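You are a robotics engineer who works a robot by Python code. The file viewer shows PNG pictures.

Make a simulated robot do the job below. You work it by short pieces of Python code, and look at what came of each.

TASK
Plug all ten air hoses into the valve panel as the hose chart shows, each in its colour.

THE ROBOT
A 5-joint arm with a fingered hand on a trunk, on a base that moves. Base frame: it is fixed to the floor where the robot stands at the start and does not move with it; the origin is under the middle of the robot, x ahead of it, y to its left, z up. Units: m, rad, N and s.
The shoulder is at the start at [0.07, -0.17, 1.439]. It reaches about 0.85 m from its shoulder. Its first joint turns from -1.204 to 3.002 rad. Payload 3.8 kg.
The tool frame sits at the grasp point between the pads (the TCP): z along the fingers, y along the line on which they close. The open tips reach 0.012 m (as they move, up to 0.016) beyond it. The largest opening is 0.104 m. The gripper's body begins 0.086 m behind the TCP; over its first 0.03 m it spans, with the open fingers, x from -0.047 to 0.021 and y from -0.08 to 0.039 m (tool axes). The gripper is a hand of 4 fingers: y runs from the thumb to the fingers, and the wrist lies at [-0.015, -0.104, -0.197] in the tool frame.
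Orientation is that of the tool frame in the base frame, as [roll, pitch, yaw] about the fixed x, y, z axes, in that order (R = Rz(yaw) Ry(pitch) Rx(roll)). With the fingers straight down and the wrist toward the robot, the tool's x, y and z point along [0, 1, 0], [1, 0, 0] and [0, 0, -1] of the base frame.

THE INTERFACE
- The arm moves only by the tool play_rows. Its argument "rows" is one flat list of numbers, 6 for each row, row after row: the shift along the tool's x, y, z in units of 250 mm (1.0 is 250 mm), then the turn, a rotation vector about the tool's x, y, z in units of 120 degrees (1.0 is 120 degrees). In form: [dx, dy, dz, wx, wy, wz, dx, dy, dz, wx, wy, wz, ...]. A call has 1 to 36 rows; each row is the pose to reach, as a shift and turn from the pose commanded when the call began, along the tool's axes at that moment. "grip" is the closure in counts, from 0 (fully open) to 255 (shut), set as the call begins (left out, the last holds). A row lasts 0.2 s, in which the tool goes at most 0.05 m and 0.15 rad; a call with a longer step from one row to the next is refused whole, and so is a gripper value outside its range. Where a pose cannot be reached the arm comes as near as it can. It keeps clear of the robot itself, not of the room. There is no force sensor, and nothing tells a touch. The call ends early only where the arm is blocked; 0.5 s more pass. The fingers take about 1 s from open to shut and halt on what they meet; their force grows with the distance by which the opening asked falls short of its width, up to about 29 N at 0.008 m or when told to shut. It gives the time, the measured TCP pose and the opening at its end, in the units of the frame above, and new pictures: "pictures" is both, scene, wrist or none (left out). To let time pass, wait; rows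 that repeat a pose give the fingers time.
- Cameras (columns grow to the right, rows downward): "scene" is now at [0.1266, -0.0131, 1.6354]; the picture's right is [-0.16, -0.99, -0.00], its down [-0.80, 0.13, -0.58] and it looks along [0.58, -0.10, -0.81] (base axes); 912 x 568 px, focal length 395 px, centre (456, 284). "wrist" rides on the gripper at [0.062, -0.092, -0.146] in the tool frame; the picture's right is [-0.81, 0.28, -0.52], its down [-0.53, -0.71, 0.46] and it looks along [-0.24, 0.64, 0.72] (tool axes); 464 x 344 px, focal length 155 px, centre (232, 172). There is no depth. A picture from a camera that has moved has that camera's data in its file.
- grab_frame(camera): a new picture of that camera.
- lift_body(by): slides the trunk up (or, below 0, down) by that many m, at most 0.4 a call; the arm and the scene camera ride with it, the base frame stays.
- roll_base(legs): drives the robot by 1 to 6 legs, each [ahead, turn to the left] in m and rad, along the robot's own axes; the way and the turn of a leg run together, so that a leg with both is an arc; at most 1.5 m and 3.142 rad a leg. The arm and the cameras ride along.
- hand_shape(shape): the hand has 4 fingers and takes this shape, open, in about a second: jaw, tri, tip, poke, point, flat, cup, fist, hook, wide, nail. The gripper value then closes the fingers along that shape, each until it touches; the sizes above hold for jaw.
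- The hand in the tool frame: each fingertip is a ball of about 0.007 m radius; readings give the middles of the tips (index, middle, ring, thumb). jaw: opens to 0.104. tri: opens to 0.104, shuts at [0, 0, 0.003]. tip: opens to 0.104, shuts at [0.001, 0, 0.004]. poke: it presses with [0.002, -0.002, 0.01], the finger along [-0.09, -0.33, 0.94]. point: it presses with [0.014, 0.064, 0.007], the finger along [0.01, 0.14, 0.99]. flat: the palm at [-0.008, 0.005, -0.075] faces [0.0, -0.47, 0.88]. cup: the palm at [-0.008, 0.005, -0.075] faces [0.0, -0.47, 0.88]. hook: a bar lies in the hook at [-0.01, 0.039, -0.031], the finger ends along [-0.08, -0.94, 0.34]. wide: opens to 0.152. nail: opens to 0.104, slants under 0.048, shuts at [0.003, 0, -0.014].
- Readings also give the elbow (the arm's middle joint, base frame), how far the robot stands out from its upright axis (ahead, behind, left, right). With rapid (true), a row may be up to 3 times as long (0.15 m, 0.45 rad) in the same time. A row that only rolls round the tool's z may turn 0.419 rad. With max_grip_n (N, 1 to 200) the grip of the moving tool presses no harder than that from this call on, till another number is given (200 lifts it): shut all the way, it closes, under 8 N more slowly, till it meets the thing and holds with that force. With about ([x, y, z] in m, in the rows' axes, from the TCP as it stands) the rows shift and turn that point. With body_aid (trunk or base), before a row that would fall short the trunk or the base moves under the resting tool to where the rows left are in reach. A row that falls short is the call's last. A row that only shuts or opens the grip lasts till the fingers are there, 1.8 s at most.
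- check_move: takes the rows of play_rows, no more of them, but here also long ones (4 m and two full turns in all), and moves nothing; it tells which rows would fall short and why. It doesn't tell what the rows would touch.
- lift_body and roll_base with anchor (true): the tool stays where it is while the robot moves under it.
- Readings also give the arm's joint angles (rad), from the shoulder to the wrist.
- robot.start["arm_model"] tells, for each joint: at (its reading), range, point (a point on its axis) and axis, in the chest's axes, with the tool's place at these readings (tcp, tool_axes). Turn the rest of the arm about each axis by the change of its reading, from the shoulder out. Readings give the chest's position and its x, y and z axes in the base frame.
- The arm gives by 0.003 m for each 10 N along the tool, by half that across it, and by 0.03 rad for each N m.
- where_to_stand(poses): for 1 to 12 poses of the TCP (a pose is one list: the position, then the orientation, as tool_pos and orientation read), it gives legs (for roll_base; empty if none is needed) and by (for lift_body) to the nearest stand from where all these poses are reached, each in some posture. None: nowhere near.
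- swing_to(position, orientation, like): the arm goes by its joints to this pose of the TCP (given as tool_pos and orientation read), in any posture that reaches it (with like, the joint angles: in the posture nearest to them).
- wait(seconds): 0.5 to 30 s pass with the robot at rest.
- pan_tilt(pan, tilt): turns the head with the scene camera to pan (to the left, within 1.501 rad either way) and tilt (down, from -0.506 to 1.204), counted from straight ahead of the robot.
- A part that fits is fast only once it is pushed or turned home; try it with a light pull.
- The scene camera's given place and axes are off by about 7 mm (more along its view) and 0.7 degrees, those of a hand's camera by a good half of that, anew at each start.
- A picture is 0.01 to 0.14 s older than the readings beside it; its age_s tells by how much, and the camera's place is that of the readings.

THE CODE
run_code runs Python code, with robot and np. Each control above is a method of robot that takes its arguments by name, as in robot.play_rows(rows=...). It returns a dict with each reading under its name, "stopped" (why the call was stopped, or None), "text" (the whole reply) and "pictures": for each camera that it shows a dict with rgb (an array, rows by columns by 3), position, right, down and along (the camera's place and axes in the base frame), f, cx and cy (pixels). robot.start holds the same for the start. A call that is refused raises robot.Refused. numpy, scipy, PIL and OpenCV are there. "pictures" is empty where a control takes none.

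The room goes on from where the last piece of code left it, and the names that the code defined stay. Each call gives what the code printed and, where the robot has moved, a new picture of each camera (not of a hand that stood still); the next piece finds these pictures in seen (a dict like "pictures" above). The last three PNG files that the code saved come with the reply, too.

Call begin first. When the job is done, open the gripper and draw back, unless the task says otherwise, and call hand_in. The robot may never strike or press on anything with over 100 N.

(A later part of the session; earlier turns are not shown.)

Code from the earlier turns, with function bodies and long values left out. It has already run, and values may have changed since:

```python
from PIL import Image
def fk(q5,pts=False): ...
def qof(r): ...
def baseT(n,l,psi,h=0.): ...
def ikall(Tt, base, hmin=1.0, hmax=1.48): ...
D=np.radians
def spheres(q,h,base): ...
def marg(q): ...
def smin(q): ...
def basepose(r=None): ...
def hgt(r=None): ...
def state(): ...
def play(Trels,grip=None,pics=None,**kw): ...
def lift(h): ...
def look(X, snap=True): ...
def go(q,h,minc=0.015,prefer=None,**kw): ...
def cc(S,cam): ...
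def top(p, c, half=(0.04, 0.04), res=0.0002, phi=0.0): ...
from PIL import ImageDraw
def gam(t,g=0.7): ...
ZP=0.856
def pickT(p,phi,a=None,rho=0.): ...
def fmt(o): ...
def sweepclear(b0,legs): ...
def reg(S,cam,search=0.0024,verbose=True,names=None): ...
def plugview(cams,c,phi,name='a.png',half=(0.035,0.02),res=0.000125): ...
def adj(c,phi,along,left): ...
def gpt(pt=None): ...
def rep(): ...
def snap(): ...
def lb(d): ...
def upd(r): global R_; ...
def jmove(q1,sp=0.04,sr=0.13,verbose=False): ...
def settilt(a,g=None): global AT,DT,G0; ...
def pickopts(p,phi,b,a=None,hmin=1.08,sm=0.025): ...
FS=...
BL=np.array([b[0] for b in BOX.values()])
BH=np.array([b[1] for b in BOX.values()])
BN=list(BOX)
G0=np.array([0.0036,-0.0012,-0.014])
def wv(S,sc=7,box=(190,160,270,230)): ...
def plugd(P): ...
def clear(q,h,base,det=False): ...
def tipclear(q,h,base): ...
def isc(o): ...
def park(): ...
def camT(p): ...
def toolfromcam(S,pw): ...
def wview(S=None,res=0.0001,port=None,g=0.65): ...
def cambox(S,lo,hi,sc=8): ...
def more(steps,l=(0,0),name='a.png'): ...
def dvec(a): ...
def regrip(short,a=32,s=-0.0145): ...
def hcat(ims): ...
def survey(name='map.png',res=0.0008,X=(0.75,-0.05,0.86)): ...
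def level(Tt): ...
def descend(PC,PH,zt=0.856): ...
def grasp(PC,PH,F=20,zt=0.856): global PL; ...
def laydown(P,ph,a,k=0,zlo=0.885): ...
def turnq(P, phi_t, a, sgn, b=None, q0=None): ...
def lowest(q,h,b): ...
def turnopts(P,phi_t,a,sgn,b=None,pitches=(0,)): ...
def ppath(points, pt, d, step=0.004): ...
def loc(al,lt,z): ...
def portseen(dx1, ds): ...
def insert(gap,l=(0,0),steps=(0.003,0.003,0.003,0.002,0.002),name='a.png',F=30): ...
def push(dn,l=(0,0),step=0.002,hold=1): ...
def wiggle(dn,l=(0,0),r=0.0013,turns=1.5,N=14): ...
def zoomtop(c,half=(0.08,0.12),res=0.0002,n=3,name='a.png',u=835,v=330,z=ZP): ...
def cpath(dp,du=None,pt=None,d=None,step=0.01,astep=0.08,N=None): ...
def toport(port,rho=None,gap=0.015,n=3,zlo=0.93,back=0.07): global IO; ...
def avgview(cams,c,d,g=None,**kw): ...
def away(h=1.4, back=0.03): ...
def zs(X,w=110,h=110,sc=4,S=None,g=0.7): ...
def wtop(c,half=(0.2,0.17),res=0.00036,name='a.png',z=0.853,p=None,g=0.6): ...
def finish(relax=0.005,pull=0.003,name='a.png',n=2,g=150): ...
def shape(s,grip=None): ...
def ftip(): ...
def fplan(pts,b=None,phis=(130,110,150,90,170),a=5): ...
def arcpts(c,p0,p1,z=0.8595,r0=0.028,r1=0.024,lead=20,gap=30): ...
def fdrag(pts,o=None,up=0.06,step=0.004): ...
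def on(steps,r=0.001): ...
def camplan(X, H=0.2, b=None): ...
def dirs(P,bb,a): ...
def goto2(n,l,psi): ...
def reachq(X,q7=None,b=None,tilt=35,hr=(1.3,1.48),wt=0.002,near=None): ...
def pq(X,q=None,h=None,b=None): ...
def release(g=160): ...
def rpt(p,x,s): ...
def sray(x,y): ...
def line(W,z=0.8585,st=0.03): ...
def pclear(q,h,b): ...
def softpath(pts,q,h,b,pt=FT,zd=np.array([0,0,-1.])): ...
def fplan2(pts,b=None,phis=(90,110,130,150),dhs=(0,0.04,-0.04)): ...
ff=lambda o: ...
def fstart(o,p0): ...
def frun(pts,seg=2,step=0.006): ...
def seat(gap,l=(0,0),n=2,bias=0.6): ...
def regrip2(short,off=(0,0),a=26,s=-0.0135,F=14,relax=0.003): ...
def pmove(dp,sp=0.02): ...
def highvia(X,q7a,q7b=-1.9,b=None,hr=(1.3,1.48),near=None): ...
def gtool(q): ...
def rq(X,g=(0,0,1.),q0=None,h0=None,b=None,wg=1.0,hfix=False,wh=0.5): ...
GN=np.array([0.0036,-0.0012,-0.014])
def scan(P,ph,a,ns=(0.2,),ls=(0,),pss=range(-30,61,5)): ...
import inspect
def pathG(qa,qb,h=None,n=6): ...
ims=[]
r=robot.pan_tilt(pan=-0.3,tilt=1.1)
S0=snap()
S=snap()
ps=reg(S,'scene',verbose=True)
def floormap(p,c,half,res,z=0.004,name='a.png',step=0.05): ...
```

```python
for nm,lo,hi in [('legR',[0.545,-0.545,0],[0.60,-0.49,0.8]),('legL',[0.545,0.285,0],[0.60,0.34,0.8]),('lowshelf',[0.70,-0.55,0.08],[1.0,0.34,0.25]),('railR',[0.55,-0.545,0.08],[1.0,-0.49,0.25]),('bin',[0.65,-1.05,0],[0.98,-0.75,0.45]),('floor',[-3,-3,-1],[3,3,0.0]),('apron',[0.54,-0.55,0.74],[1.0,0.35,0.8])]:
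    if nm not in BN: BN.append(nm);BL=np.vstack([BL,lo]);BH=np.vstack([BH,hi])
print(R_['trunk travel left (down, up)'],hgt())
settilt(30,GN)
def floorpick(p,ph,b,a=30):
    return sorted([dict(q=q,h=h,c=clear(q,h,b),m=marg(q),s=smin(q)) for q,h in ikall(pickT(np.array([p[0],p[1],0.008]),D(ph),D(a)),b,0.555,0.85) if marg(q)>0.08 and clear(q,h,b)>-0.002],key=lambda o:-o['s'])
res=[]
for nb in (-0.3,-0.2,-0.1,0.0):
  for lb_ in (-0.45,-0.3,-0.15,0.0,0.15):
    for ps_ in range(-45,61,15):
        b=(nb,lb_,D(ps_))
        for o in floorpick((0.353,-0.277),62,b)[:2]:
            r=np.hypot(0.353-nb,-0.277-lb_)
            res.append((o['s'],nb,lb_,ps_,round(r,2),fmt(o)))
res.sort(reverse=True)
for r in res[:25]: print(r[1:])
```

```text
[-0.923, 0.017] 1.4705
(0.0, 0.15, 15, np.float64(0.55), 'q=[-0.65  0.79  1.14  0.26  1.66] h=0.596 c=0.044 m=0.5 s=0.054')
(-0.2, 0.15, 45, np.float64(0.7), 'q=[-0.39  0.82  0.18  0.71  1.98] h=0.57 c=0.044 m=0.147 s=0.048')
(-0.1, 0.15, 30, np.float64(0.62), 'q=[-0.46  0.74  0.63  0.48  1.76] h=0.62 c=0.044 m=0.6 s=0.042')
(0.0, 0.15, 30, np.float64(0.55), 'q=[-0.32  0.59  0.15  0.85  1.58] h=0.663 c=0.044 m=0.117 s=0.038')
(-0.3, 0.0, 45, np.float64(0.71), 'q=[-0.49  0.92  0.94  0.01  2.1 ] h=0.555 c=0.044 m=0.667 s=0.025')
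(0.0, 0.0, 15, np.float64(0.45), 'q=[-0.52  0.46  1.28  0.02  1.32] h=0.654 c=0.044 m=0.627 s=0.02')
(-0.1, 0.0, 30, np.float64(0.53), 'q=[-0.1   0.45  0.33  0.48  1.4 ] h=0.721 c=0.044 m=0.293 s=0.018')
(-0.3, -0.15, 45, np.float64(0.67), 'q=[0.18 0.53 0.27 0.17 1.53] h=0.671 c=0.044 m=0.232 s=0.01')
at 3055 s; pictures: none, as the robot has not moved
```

```python
res=[]
for nb in (-0.1,-0.05,0.0,0.05):
  for lb_ in (0.05,0.1,0.15,0.2):
    for ps_ in range(0,36,5):
        b=(nb,lb_,D(ps_))
        for o in floorpick((0.353,-0.277),62,b)[:1]:
            r=np.hypot(0.353-nb,-0.277-lb_)
            if o['h']>0.57: res.append((o['s'],nb,lb_,ps_,round(float(r),2),fmt(o)))
res.sort(reverse=True)
for r in res[:12]: print(r[1:])
```

```text
(0.05, 0.2, 10, 0.57, 'q=[-0.72  0.87  1.12  0.38  1.69] h=0.573 c=0.044 m=0.434 s=0.072')
(0.0, 0.2, 15, 0.59, 'q=[-0.67  0.87  1.03  0.38  1.75] h=0.574 c=0.044 m=0.481 s=0.066')
(0.05, 0.2, 15, 0.57, 'q=[-0.65  0.77  0.89  0.51  1.65] h=0.605 c=0.044 m=0.504 s=0.061')
(0.05, 0.15, 10, 0.52, 'q=[-0.71  0.78  1.24  0.25  1.6 ] h=0.592 c=0.044 m=0.442 s=0.061')
(0.0, 0.2, 20, 0.59, 'q=[-0.59  0.78  0.78  0.53  1.7 ] h=0.605 c=0.044 m=0.558 s=0.057')
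(-0.05, 0.2, 25, 0.62, 'q=[-0.55  0.8   0.68  0.55  1.77] h=0.597 c=0.044 m=0.601 s=0.054')
(0.0, 0.15, 15, 0.55, 'q=[-0.65  0.79  1.14  0.26  1.66] h=0.596 c=0.044 m=0.5 s=0.054')
(-0.1, 0.2, 30, 0.66, 'q=[-0.52  0.83  0.57  0.58  1.86] h=0.582 c=0.044 m=0.537 s=0.054')
(0.05, 0.2, 20, 0.57, 'q=[-0.56  0.7   0.61  0.68  1.62] h=0.629 c=0.044 m=0.575 s=0.052')
(-0.1, 0.2, 35, 0.66, 'q=[-0.44  0.78  0.28  0.76  1.85] h=0.588 c=0.044 m=0.249 s=0.051')
(-0.05, 0.15, 20, 0.59, 'q=[-0.6   0.8   1.04  0.28  1.73] h=0.596 c=0.044 m=0.55 s=0.05')
(0.05, 0.15, 15, 0.52, 'q=[-0.62  0.68  0.97  0.41  1.55] h=0.632 c=0.044 m=0.529 s=0.05')
at 3055 s; pictures: none, as the robot has not moved
```

```python
shape('nail',200);settilt(30,GN)
assert jmove([-0.73,2.13,1.66,1.33,1.5]);assert jmove([-0.7,1.3,2.1,-0.3,1.4])
upd(robot.roll_base(legs=[[-0.06,0]]));state()
goto2(0.0,0.18,14);look((0.4,-0.25,0.0));state()
```

```text
t=3064 base n -0.105 l -0.264 psi 19.4 h 1.471 q [-0.7    1.295  2.096 -0.3    1.396] tcp [ 0.3802 -0.4331  1.0851] w 0.0217 out [0.452, 0.272, 0.309, 0.571]
t=3072 base n 0.020 l 0.165 psi 11.4 h 1.471 q [-0.7    1.295  2.094 -0.3    1.398] tcp [ 0.4787 -0.0667  1.086 ] w 0.0217 out [0.451, 0.272, 0.309, 0.571]
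t=3073 base n 0.023 l 0.168 psi 14.1 h 1.471 q [-0.7    1.297  2.094 -0.3    1.398] tcp [ 0.4914 -0.0443  1.0856] w 0.0217 out [0.453, 0.272, 0.309, 0.57]
t=3074 base n 0.022 l 0.165 psi 14.1 h 1.472 q [-0.7    1.297  2.094 -0.3    1.398] tcp [ 0.4897 -0.0456  1.0865] w 0.0217 out [0.451, 0.272, 0.309, 0.571]
at 3074 s; pictures: scene, wrist
```

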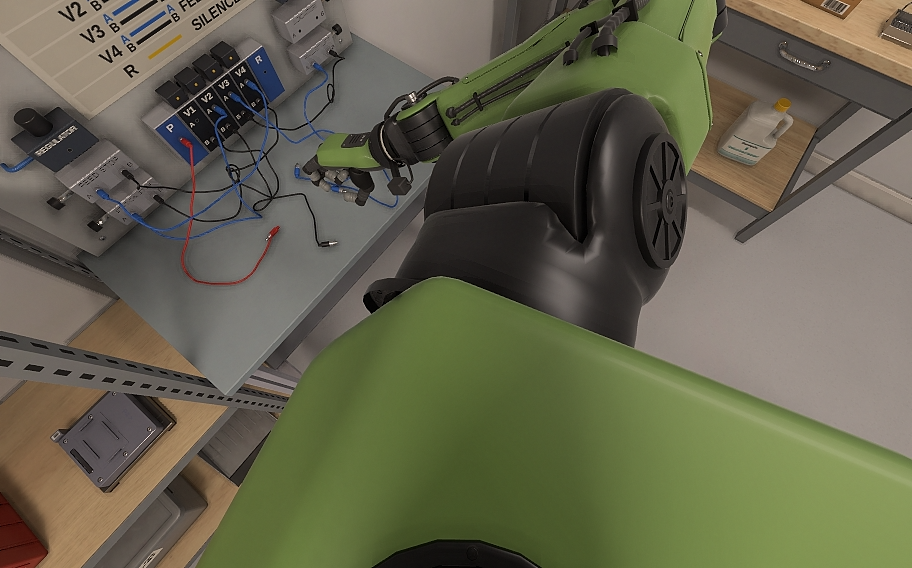

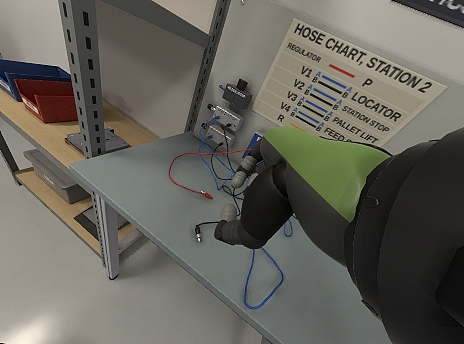

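```python
b=basepose();FP=np.array([0.353,-0.277]);FH=62
o=floorpick(FP,FH,b)[0];print(fmt(o))
q0=qof(R_);q1=o['q']
print([clear(q0+(q1-q0)*t,hgt(),b,True) for t in np.linspace(0,1,9)])
print(pathG(q0,q1))
print([(round(h,2),clear(q1,h,b,True),round(tipclear(q1,h,b),3)) for h in np.arange(1.47,0.6,-0.1)])
```

```text
q=[-0.66  0.78  1.09  0.33  1.65] h=0.599 c=0.044 m=0.49 s=0.058
[(0.2878, 'table', 7), (0.2618, 'table', 7), (0.2367, 'table', 7), (0.2133, 'table', 7), (0.1922, 'table', 6), (0.1702, 'table', 6), (0.1571, 'table', 6), (0.1579, 'table', 6), (0.175, 'table', 6)]
[[ 0.485 -0.048  1.099]
 [ 0.493 -0.103  1.058]
 [ 0.483 -0.157  1.014]
 [ 0.456 -0.207  0.969]
 [ 0.412 -0.248  0.923]
 [ 0.353 -0.277  0.881]]
[(np.float64(1.47), (0.1743, 'table', 6), 0.128), (np.float64(1.37), (0.1509, 'table', 6), 0.118), (np.float64(1.27), (0.1595, 'table', 6), 0.15), (np.float64(1.17), (0.1993, 'apron', 6), 0.195), (np.float64(1.07), (0.2368, 'legR', 6), 0.235), (np.float64(0.97), (0.2368, 'legR', 6), 0.235), (np.float64(0.87), (0.2368, 'legR', 6), 0.235), (np.float64(0.77), (0.2146, 'floor', 7), 0.172), (np.float64(0.67), (0.1146, 'floor', 7), 0.072)]
at 3074 s; pictures: none, as the robot has not moved
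```

```python
assert jmove(q1);lift(1.1);lift(0.85);lift(o['h']+0.11);rep();state()
look((0.353,-0.277,0.0))
S=snap();pw=cc(S,'wrist');floormap(pw,(0.42,-0.30),(0.15,0.2),0.0004,z=0.006,name='b.png')
```

```text
G [ 0.3524 -0.2755  0.1192] phi 62.3 pitch 0.1 ytilt -0.0 h 0.710 w 0.0217 tips [ 0.0023  0.0193 -0.0127  0.0022 -0.0192 -0.0147] tipz [0.1174 0.1191]
t=3088 base n 0.021 l 0.167 psi 14.1 h 0.710 q [-0.665  0.787  1.096  0.33   1.648] tcp [ 0.3553 -0.2726  0.1053] w 0.0217 out [0.272, 0.272, 0.309, 0.591]
at 3089 s; pictures: scene, wrist, b.png
```

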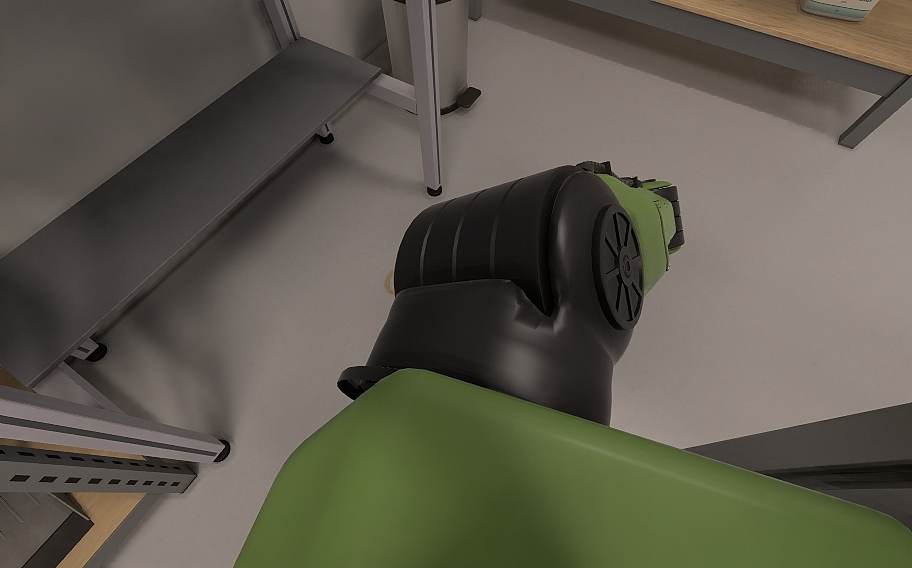

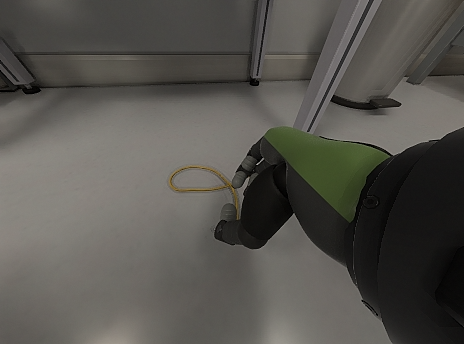

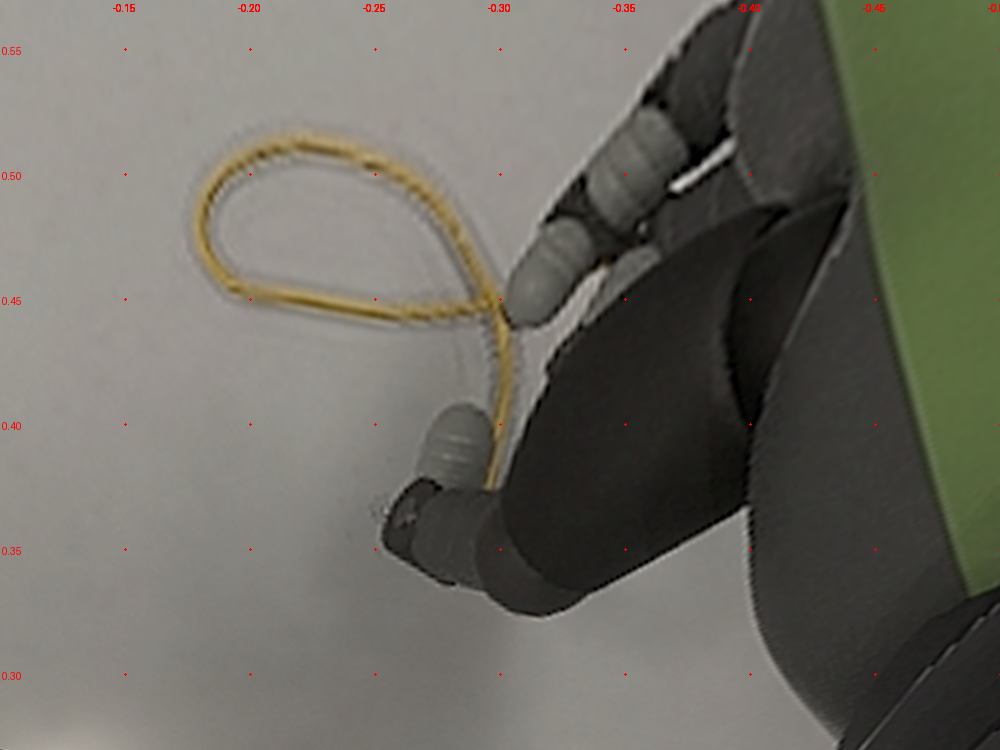

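```python
def fpose(P,ph,a,z):
    # joints and trunk for the pinch over a floor point
    settilt(a);oo=floorpick(P,ph,basepose(),a);assert oo;o=min(oo,key=lambda o:np.abs(o['q']-qof(R_)).max());return o['q'],o['h']+z-0.008,o
P2=adj(FP,62,-35,0)[:2]
q,h,o=fpose(P2,62,30,0.06);print(fmt(o));assert jmove(q);lift(h);rep()
S=snap();pw=cc(S,'wrist');floormap(pw,(0.37,-0.28),(0.06,0.08),0.00016,z=0.006,name='b.png',step=0.02)
plugview([pw],np.array([0.353,-0.277,0.006]),62,half=(0.035,0.035))
```

```text
q=[-0.67  0.81  0.98  0.45  1.67] h=0.594 c=0.044 m=0.485 s=0.064
G [ 0.3354 -0.3062  0.059 ] phi 62.1 pitch 0.4 ytilt -0.2 h 0.646 w 0.0217 tips [ 0.0023  0.0193 -0.0127  0.0022 -0.0192 -0.0147] tipz [0.0572 0.0589]
at 3091 s; pictures: scene, wrist, b.png, a.png
```

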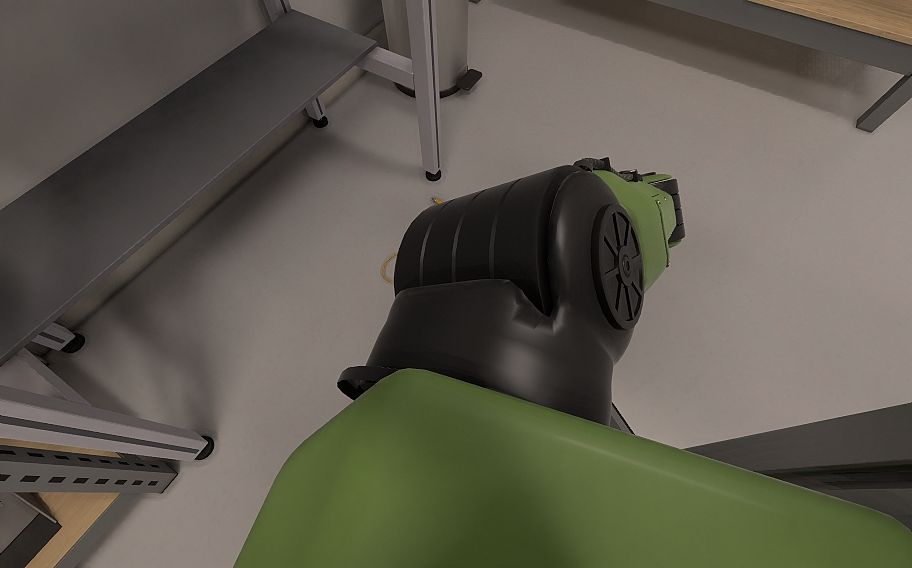

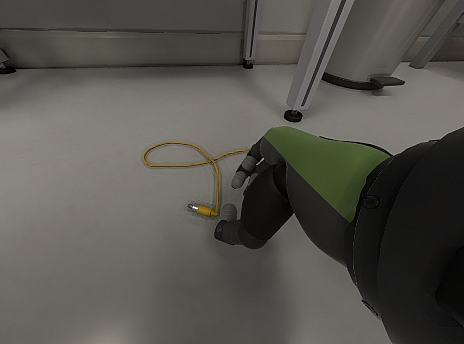

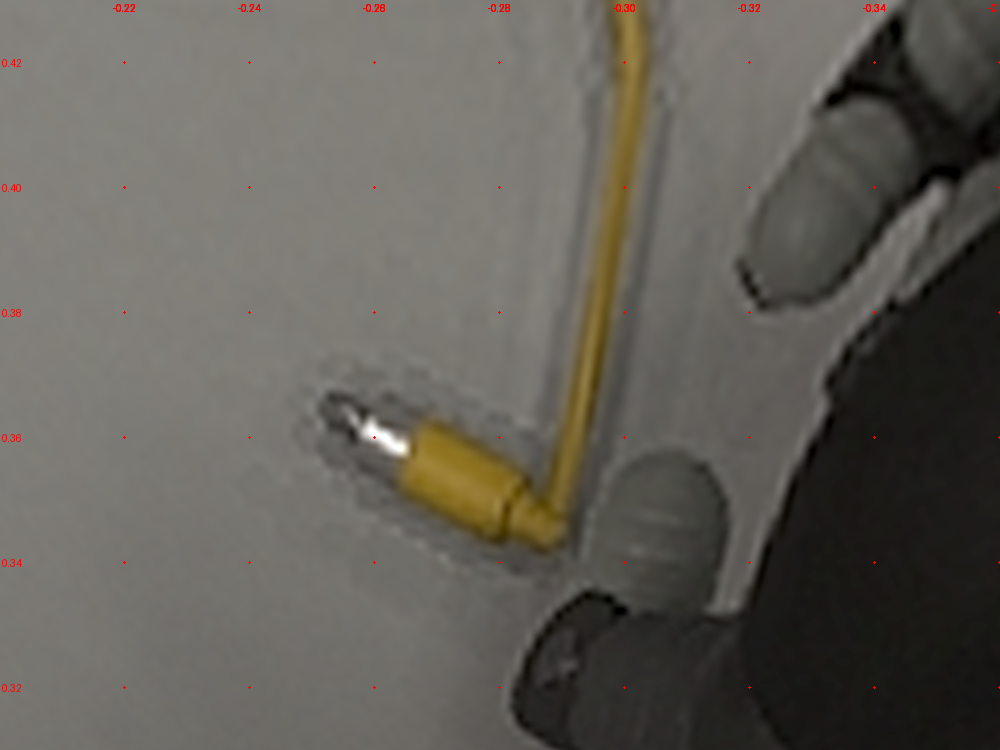

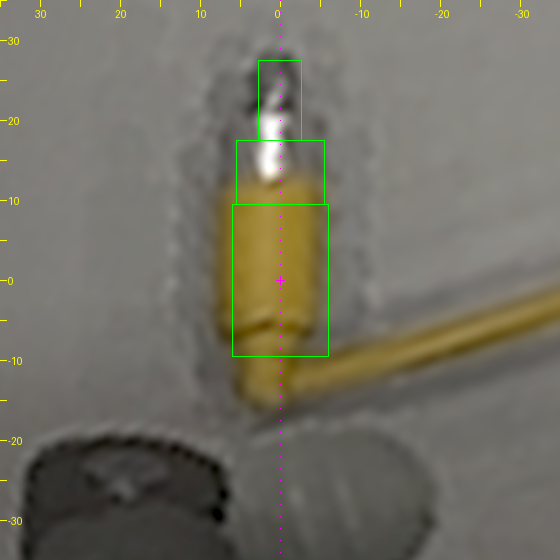

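```python
FP=np.array([0.3529,-0.2741]);FH=61
print(np.array(R_['fingertips']));print(np.round(FS,4))
hose=np.array([[0.346,-0.2885,0.003]])+np.linspace(0,1,30)[:,None]*np.array([[0.074,-0.012,-0.0005]])
for a in (10,20,30):
  for s_ in (0,3):
    P=adj(FP,FH,s_,0);T=pickT(np.array([P[0],P[1],0.0055]),D(FH),D(a))
    F=np.array(R_['fingertips'])@T[:3,:3].T+T[:3,3]
    d=np.linalg.norm(F[:,None]-hose[None],axis=-1).min(1)-0.009
    G=FS[:,:3]@T[:3,:3].T+T[:3,3];d2=np.linalg.norm(G[:,None]-hose[None],axis=-1).min(1)-0.002-FS[:,3]
    print(a,s_,np.round(d*1e3,1),np.round(F[:,2]*1e3,1),np.round(d2*1e3,1),[fmt(o) for o in floorpick(P,FH,basepose(),a)])
```

```text
[[ 0.0023  0.0193 -0.0127]
 [-0.0089 -0.0045 -0.0468]
 [-0.0257 -0.0071 -0.0545]
 [ 0.0022 -0.0192 -0.0147]]
[[ 0.003  -0.012  -0.015   0.0075]
 [ 0.003  -0.025  -0.017   0.0075]
 [ 0.004  -0.039  -0.021   0.01  ]
 [ 0.005  -0.042  -0.04    0.01  ]
 [ 0.005  -0.043  -0.055   0.012 ]
 [ 0.004   0.01   -0.014   0.007 ]
 [ 0.005   0.025  -0.016   0.008 ]
 [ 0.006   0.042  -0.037   0.008 ]
 [ 0.008   0.033  -0.06    0.009 ]
 [-0.009   0.002  -0.031   0.008 ]
 [-0.009   0.016  -0.031   0.008 ]
 [-0.009  -0.004  -0.047   0.007 ]
 [-0.009   0.03   -0.031   0.008 ]
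 [-0.025   0.     -0.038   0.008 ]
 [-0.025   0.015  -0.037   0.008 ]
 [-0.025  -0.007  -0.055   0.007 ]
 [-0.026   0.028  -0.036   0.008 ]]
10 0 [-1.5 24.  33.8 15. ] [ 4.  35.6 40.3  5.9] [10.  19.8 30.7 40.1 47.6  3.2 -1.  15.9 37.8  7.1  7.9 24.1  9.8 16.8 18.8 34.1 22. ] ['q=[-0.57  0.69  1.16 -0.09  1.33] h=0.648 c=0.05 m=0.586 s=0.018']
10 3 [ 1.3 23.9 32.5 16.9] [ 4.  35.6 40.3  5.9] [12.4 21.5 31.8 40.9 48.1  6.   1.4 16.  37.9  7.3  7.3 24.   8.6 15.1 16.8 32.8 19.8] ['q=[-0.56  0.68  1.16 -0.1   1.33] h=0.648 c=0.05 m=0.589 s=0.017']
20 0 [-1.3 21.2 31.3 14.9] [ 3.8 32.  33.5  5.7] [ 9.9 19.6 30.2 38.6 45.7  3.2 -1.3 15.6 37.   4.4  6.  21.3  8.6 14.5 17.  31.6 20.8] ['q=[-0.64  0.75  1.17  0.09  1.52] h=0.62 c=0.048 m=0.509 s=0.038']
20 3 [ 1.6 20.6 29.5 16.9] [ 3.8 32.  33.5  5.7] [12.3 21.2 31.3 39.2 45.9  6.   1.1 15.3 36.7  4.2  4.9 20.7  7.  12.2 14.7 29.8 18.3] ['q=[-0.64  0.75  1.18  0.08  1.52] h=0.62 c=0.048 m=0.51 s=0.038']
30 0 [-1.  18.4 29.1 14.9] [ 3.7 27.7 25.9  5.4] [ 9.7 19.3 29.7 37.2 43.8  3.2 -1.6 15.3 36.   1.7  4.1 18.6  7.5 12.7 15.6 29.3 19.9] ['q=[-0.65  0.77  1.08  0.32  1.64] h=0.604 c=0.044 m=0.506 s=0.055']
30 3 [ 1.9 17.4 26.8 16.8] [ 3.7 27.7 25.9  5.4] [12.1 20.9 30.7 37.6 43.7  6.   0.8 14.5 35.2  1.   2.5 17.5  5.4 10.  13.  27.1 17.1] ['q=[-0.65  0.77  1.09  0.31  1.64] h=0.604 c=0.044 m=0.506 s=0.054']
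at 3091 s; pictures: none, as the robot has not moved
```

```python
play([np.eye(4)],grip=210)
P=adj(FP,FH,3,0);q,h,o=fpose(P,FH,28,0.03);assert jmove(q);lift(h);z1=gpt()[2]
rel,dh=level(pickT([P[0],P[1],z1],D(FH)))
if dh>0.003: lb(dh);dh=0
play([rel]);rep();z=(gpt()[2]+dh+z1+0.03)/3;i00=wv(snap(),4)
lb(0.0055-z+dh);rep();i0=wv(snap(),4)
play([np.eye(4)],grip=255,max_grip_n=5);rep()
lb(0.012);i1=wv(snap(),4)
play([np.eye(4)]*3,grip=255,max_grip_n=20);lb(0.02);rep();i2=wv(snap(),4)
Image.fromarray(np.hstack([i00,i0,i1,i2])).save('a.png')
```

```text
G [ 0.354  -0.2735  0.0292] phi 61.0 pitch -0.3 ytilt -0.0 h 0.629 w 0.0195 tips [ 0.0031  0.0165 -0.0142  0.0017 -0.0166 -0.0146] tipz [0.0291 0.0288]
G [ 0.3552 -0.2739  0.0075] phi 61.2 pitch 0.1 ytilt 0.4 h 0.605 w 0.0196 tips [ 0.0028  0.0144 -0.0151  0.0039 -0.0166 -0.0163] tipz [0.0082 0.0096]
G [ 0.3558 -0.2743  0.0088] phi 61.2 pitch 0.0 ytilt 0.4 h 0.605 w 0.0129 tips [ 0.0035  0.0116 -0.0143  0.0041 -0.0136 -0.0148] tipz [0.0091 0.0097]
G [ 0.3537 -0.2718  0.0356] phi 61.2 pitch 0.2 ytilt -0.1 h 0.635 w 0.0060 tips [ 0.0038  0.0089 -0.0137  0.0033 -0.0129 -0.0148] tipz [0.0355 0.0362]
at 3098 s; pictures: scene, wrist, a.png
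```

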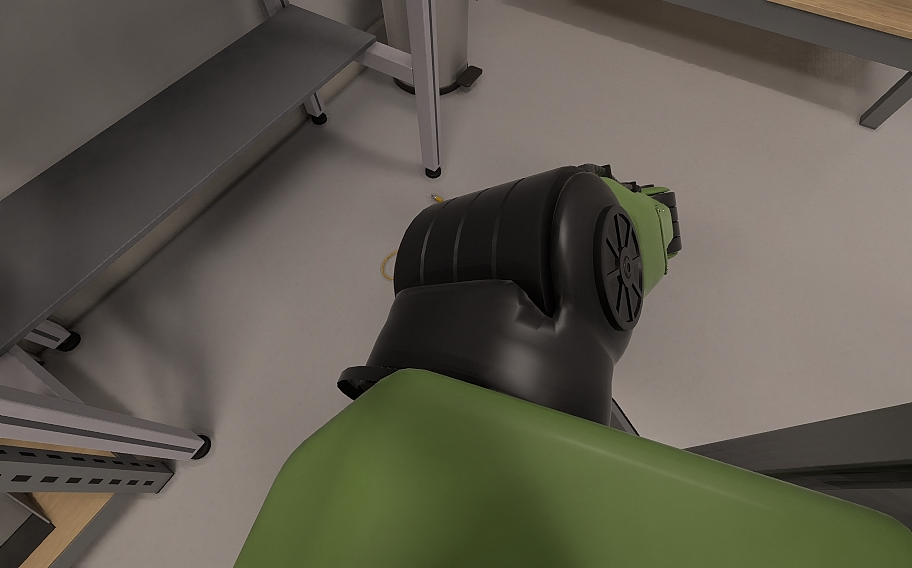

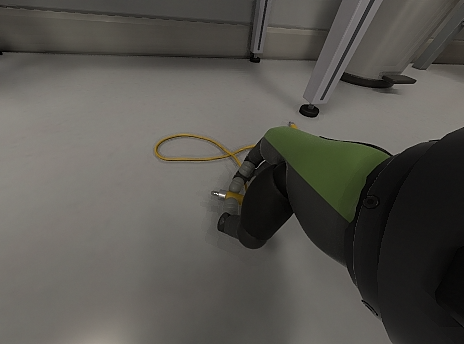

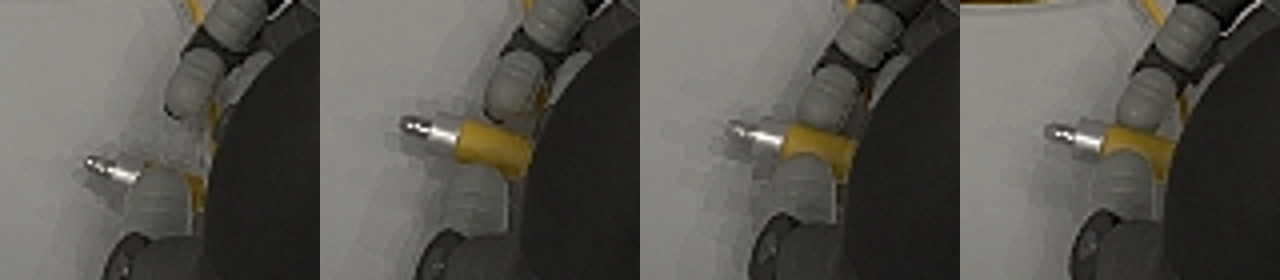

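```python
ims=[]
for h in (0.8,1.0,1.2,1.47):
    lift(h);print(h,R_['width'],gpt());ims.append(snap()['wrist']['rgb'])
    if R_['width']<0.003: break
Image.fromarray(np.vstack([np.hstack(ims[:2]),np.hstack(ims[-2:])])).save('a.png')
b=basepose();W=[];q0=np.array([-0.87,1.6,1.6,0.6,1.6]);h0=hgt()
for X in [(0.37,-0.22,1.0),(0.39,-0.15,1.14),(0.40,-0.1,1.27)]:
    q0,h0=rq(X,g=(-0.45,0,1),q0=q0,h0=h0,wg=0.5,hfix=True);W.append(q0)
for q in [np.array([-0.45,2.27,1.61,1.77,1.48]),np.array([-0.24,2.3,1.58,1.87,1.47]),np.array([-0.12,2.3,1.58,1.85,1.47])]:
    T=baseT(*b,hgt())@fk(q);print(q,(T@np.r_[G0,1])[:3],T[:3,:3].T@[0,0,-1.],marg(q))
```

```text
0.8 0.006 [ 0.3541 -0.272   0.2012]
1.0 0.0053 [ 0.355  -0.2731  0.4027]
1.2 0.0057 [ 0.3528 -0.2726  0.6005]
1.47 0.0061 [ 0.3539 -0.2721  0.8744]
rq [-1.01  1.33  1.44  0.54  1.52] h 1.47 [ 0.37 -0.22  1.  ] g [-0.43  0.01  0.9 ] s 0.116 m 0.14 phi 108
rq [-1.01  1.72  1.41  1.23  1.42] h 1.47 [ 0.39 -0.15  1.14] g [-0.62 -0.21  0.76] s 0.122 m 0.14 phi 152
rq [-0.88  2.01  1.48  1.63  1.39] h 1.47 [ 0.4  -0.1   1.27] g [-0.65 -0.38  0.66] s 0.070 m 0.27 phi -176
[-0.45  2.27  1.61  1.77  1.48] [ 0.4162 -0.0545  1.4344] [-0.4948 -0.3114  0.8113] 0.23713000000000006
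[-0.24  2.3   1.58  1.87  1.47] [ 0.4096 -0.064   1.5053] [-0.348  -0.2817  0.8942] 0.13712999999999997
[-0.12  2.3   1.58  1.85  1.47] [ 0.4072 -0.0635  1.5336] [-0.227  -0.2513  0.9409] 0.15713
at 3111 s; pictures: scene, wrist, a.png
```

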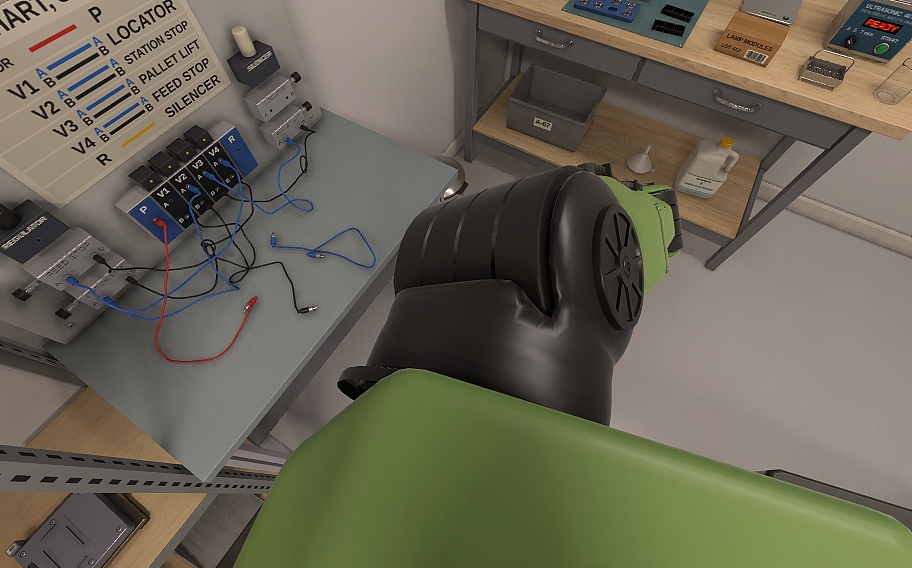

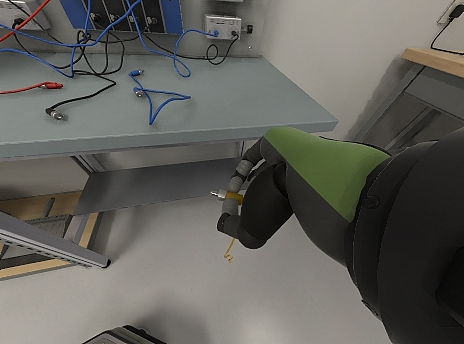

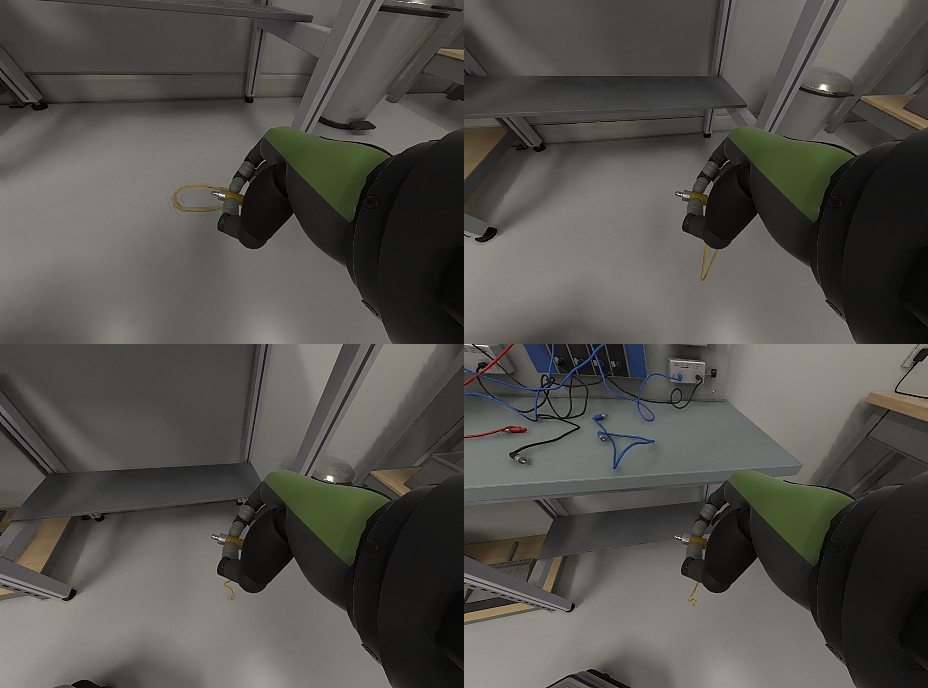

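```python
for q in W+[np.array([-0.45,2.27,1.61,1.77,1.48]),np.array([-0.12,2.3,1.58,1.85,1.47])]:
    ok=jmove(q,sp=0.02,sr=0.08);print(ok,R_['width'],gpt())
    if not ok or R_['width']<0.003: break
upd(robot.wait(seconds=2));look((0.45,-0.05,1.0));rep()
```

```text
True 0.006 [ 0.3709 -0.2205  1.0014]
True 0.0058 [ 0.3902 -0.1507  1.1411]
True 0.0058 [ 0.3993 -0.0977  1.2747]
True 0.0058 [ 0.4178 -0.0555  1.4357]
True 0.0058 [ 0.4066 -0.0634  1.5399]
G [ 0.4081 -0.0639  1.5377] phi -156.3 pitch -14.2 ytilt 13.9 h 1.472 w 0.0058 tips [ 0.0049  0.0082 -0.0137  0.0016 -0.0132 -0.0147] tipz [1.54   1.5351]
at 3129 s; pictures: scene, wrist
```

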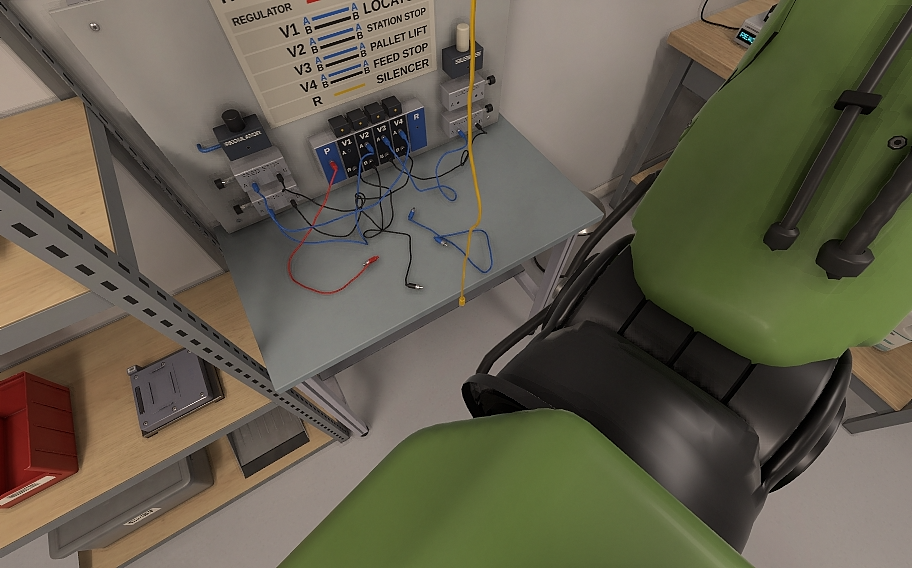

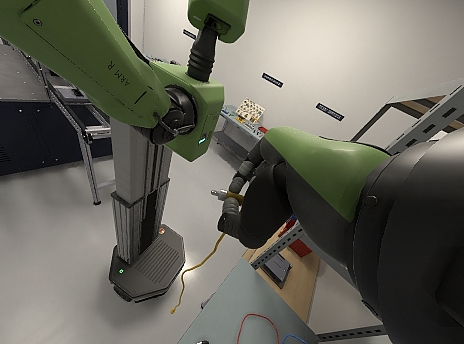

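```python
def ray(p,uv):
    d=np.array(p['along'])+np.array(p['right'])*(uv[0]-p['cx'])/p['f']+np.array(p['down'])*(uv[1]-p['cy'])/p['f'];return np.array(p['position']),d/np.linalg.norm(d)
def tri(rs):
    A=sum(np.eye(3)-np.outer(d,d) for o,d in rs);b_=sum((np.eye(3)-np.outer(d,d))@o for o,d in rs);return np.linalg.solve(A,b_)
S=snap();X=tri([ray(cc(S,'scene'),(462,304)),ray(cc(S,'wrist'),(172,312))]);print('far plug',X)
if X[2]>0.89:
    b=basepose();d=np.array([0.17-b[0],-0.165-b[1]]);a=np.arctan2(d[1],d[0])
    legs=[[0,float(a-b[2])],[float(np.linalg.norm(d)),0],[0,float(D(17)-a)]];print(legs,sweepclear(b,legs))
    for lg in legs:
        upd(robot.roll_base(legs=[lg]));upd(robot.wait(seconds=1.5));state()
        if R_['width']<0.003 or R_['stopped']: break
    look((0.62,-0.3,0.9))
```

```text
far plug [ 0.4342 -0.0552  0.9576]
[[0, -1.3936473833004797], [0.3631512007319232, 0], [0, 1.4447478368179332]] 0.31000279852383117
t=3135 base n 0.021 l 0.166 psi -63.6 h 1.472 q [-0.117  2.311  1.574  1.855  1.468] tcp [-0.1174 -0.2563  1.5247] w 0.0058 out [0.46, 0.272, 0.309, 0.506]
t=3139 base n 0.176 l -0.148 psi -63.8 h 1.473 q [-0.117  2.311  1.574  1.855  1.468] tcp [ 0.038  -0.5716  1.525 ] w 0.0058 out [0.461, 0.272, 0.309, 0.506]
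t=3144 base n 0.178 l -0.150 psi 18.2 h 1.473 q [-0.117  2.313  1.574  1.855  1.468] tcp [ 0.5763 -0.3461  1.5253] w 0.0058 out [0.46, 0.272, 0.309, 0.505]
at 3145 s; pictures: scene, wrist
```

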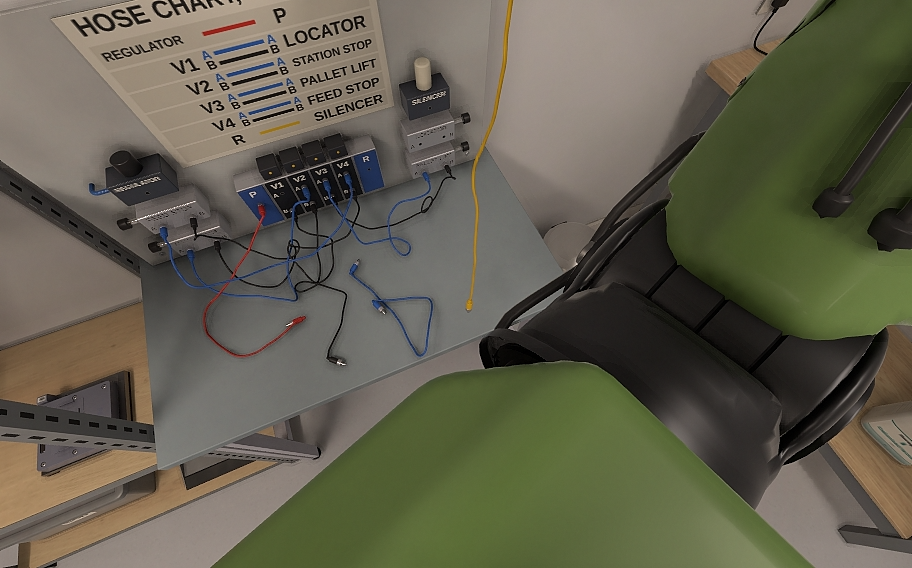

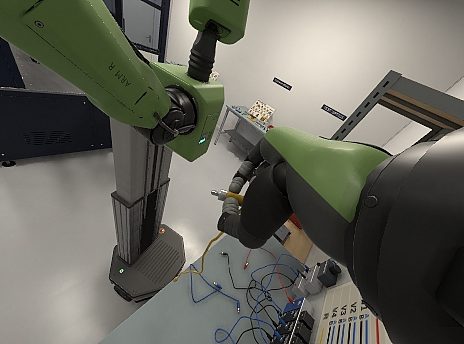

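```python
W=[];q0=qof(R_);h0=hgt()
for X in [(0.575,-0.355,1.48),(0.575,-0.36,1.435),(0.625,-0.41,1.41),(0.675,-0.455,1.355),(0.72,-0.47,1.27),(0.75,-0.44,1.17),(0.74,-0.38,1.08)]:
    q0,h0=rq(X,g=(-0.45,-0.15,1),q0=q0,h0=h0,wg=0.3,hfix=True);W.append(q0)
ims=[]
for i,q in enumerate(W[:4]):
    ok=jmove(q,sp=0.012,sr=0.07);print(ok,R_['width'],gpt())
    if i==0: upd(robot.wait(seconds=3))
    ims.append(zs((0.66,-0.36,0.86),w=80,h=80,sc=2))
    if not ok or R_['width']<0.003: break
Image.fromarray(np.hstack(ims)).save('a.png')
```

```text
rq [-0.31  2.23  1.61  1.87  1.51] h 1.47 [ 0.575 -0.355  1.48 ] g [-0.43 -0.35  0.83] s 0.084 m 0.14 phi -153
rq [-0.47  2.2   1.6   1.87  1.45] h 1.47 [ 0.575 -0.36   1.435] g [-0.5  -0.42  0.76] s 0.054 m 0.14 phi -153
rq [-0.49  2.04  1.34  1.87  1.34] h 1.47 [ 0.626 -0.407  1.412] g [-0.3  -0.48  0.82] s 0.024 m 0.14 phi -166
rq [-0.35  1.63  1.17  1.62  1.77] h 1.47 [ 0.675 -0.455  1.355] g [-0.48 -0.58  0.66] s 0.049 m 0.39 phi 156
rq [-0.62  1.76  1.17  1.25  1.74] h 1.47 [ 0.72 -0.47  1.27] g [-0.46 -0.29  0.84] s 0.075 m 0.54 phi 140
rq [-0.83  1.92  1.43  0.6   1.8 ] h 1.47 [ 0.75 -0.44  1.17] g [-0.26 -0.01  0.96] s 0.094 m 0.32 phi 129
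rq [-1.03  2.14  1.82 -0.24  2.4 ] h 1.47 [ 0.733 -0.385  1.096] g [-0.13  0.13  0.98] s 0.091 m 0.12 phi 99
True 0.0058 [ 0.5744 -0.3547  1.4781]
True 0.0058 [ 0.5741 -0.3602  1.4355]
True 0.0058 [ 0.6268 -0.4066  1.4134]
True 0.0053 [ 0.6761 -0.4547  1.3539]
at 3161 s; pictures: scene, wrist, a.png
```

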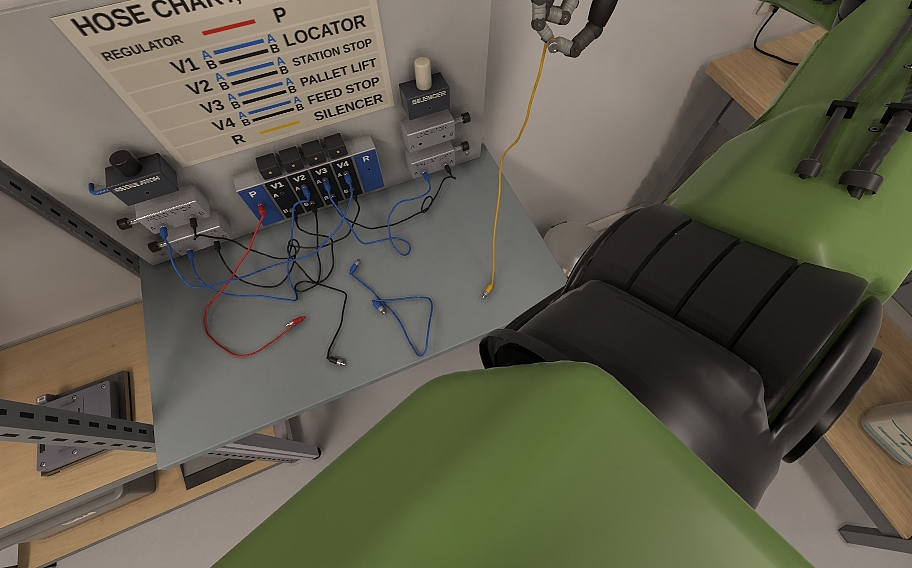

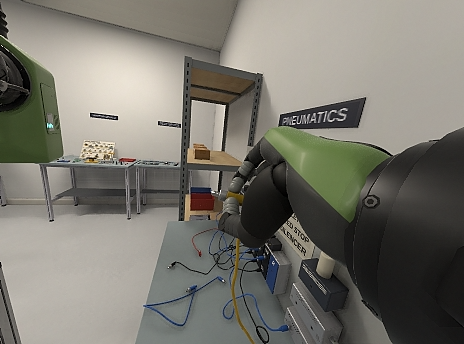

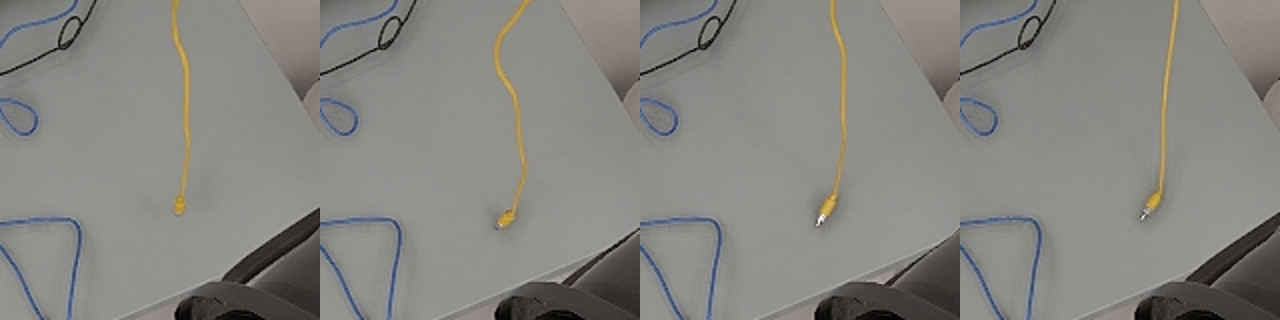

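```python
ims=[]
for q in W[4:6]:
    ok=jmove(q,sp=0.015,sr=0.08);print(ok,R_['width'],gpt());ims.append(zs((0.68,-0.38,0.88),w=100,h=100,sc=2))
settilt(28);oo=pickopts(np.array([0.70,-0.33,ZP+0.002]),D(135),basepose());o=oo[0];print(fmt(o));print(pathG(qof(R_),o['q']))
assert jmove(o['q'],sp=0.015,sr=0.08);ims.append(zs((0.68,-0.38,0.88),w=100,h=100,sc=2))
lift(o['h']+0.10);rep();ims.append(zs((0.68,-0.38,0.88),w=100,h=100,sc=2))
Image.fromarray(np.vstack([np.hstack(ims[:2]),np.hstack(ims[2:])])).save('a.png')
```

```text
True 0.0053 [ 0.7197 -0.47    1.2675]
True 0.0054 [ 0.7509 -0.4417  1.1701]
q=[-0.74  1.99  1.7   0.59  1.97] h=1.123 c=0.045 m=0.41 s=0.097
[[ 0.752 -0.441  1.171]
 [ 0.744 -0.417  1.178]
 [ 0.735 -0.394  1.185]
 [ 0.724 -0.371  1.192]
 [ 0.713 -0.35   1.199]
 [ 0.7   -0.33   1.207]]
G [ 0.7011 -0.3306  0.9606] phi 135.0 pitch -0.2 ytilt 0.1 h 1.224 w 0.0058 tips [ 0.004   0.0086 -0.0141  0.0031 -0.0126 -0.0152] tipz [0.9608 0.9614]
at 3171 s; pictures: scene, wrist, a.png
```

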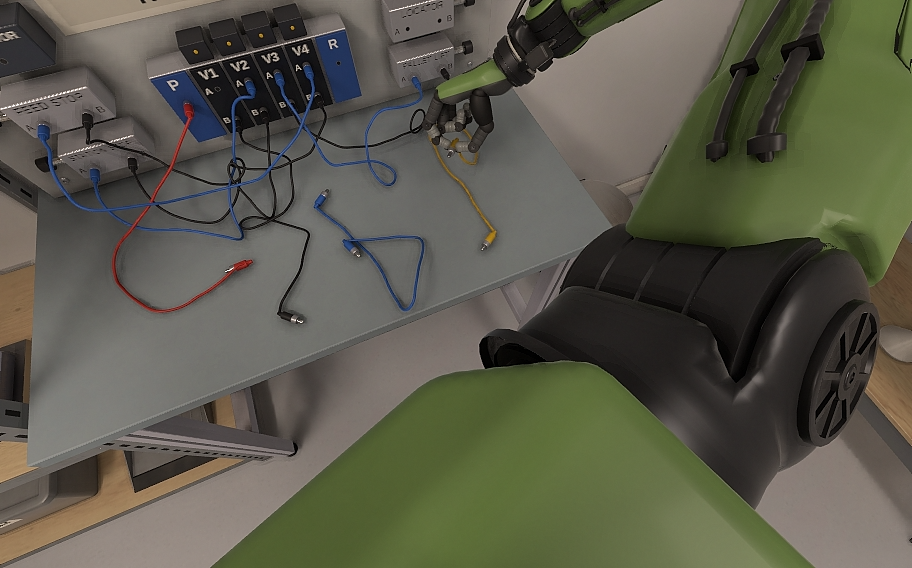

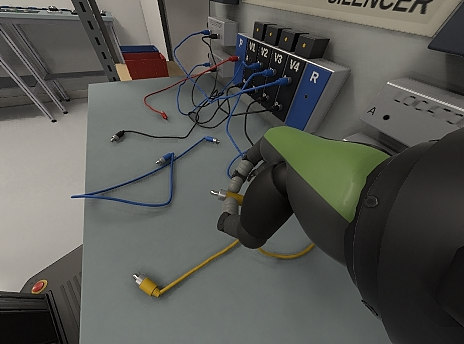

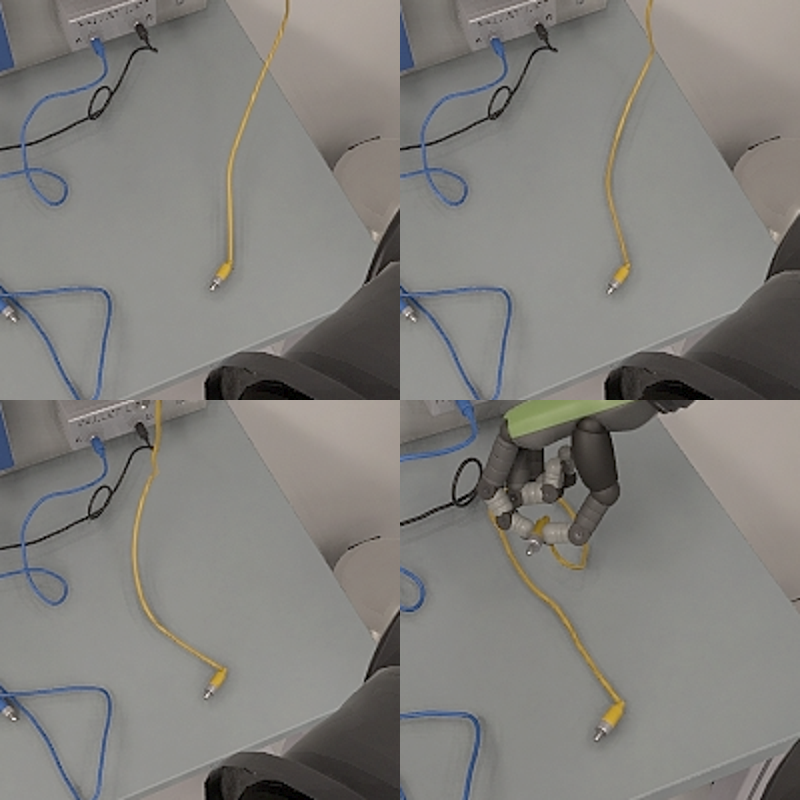

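```python
laydown((0.695,-0.315),135,28);lb(0.08);park();b=basepose();goto2(b[0],b[1],40);S,ps=survey('map.png',X=(0.72,-0.2,0.86))
```

```text
G [ 0.6945 -0.3179  0.8583] phi 134.9 pitch 0.1 ytilt -0.1 h 1.122 w 0.0064 tips [ 0.0054  0.0086 -0.0138  0.0032 -0.0127 -0.0153] tipz [0.859  0.8593]
t=3184 base n 0.178 l -0.149 psi 40.7 h 1.420 q [-0.702  1.288  2.096 -0.291  1.386] tcp [ 0.6881 -0.129   1.0334] w 0.0205 out [0.449, 0.272, 0.309, 0.571]
at 3185 s; pictures: scene, wrist, map.png
```

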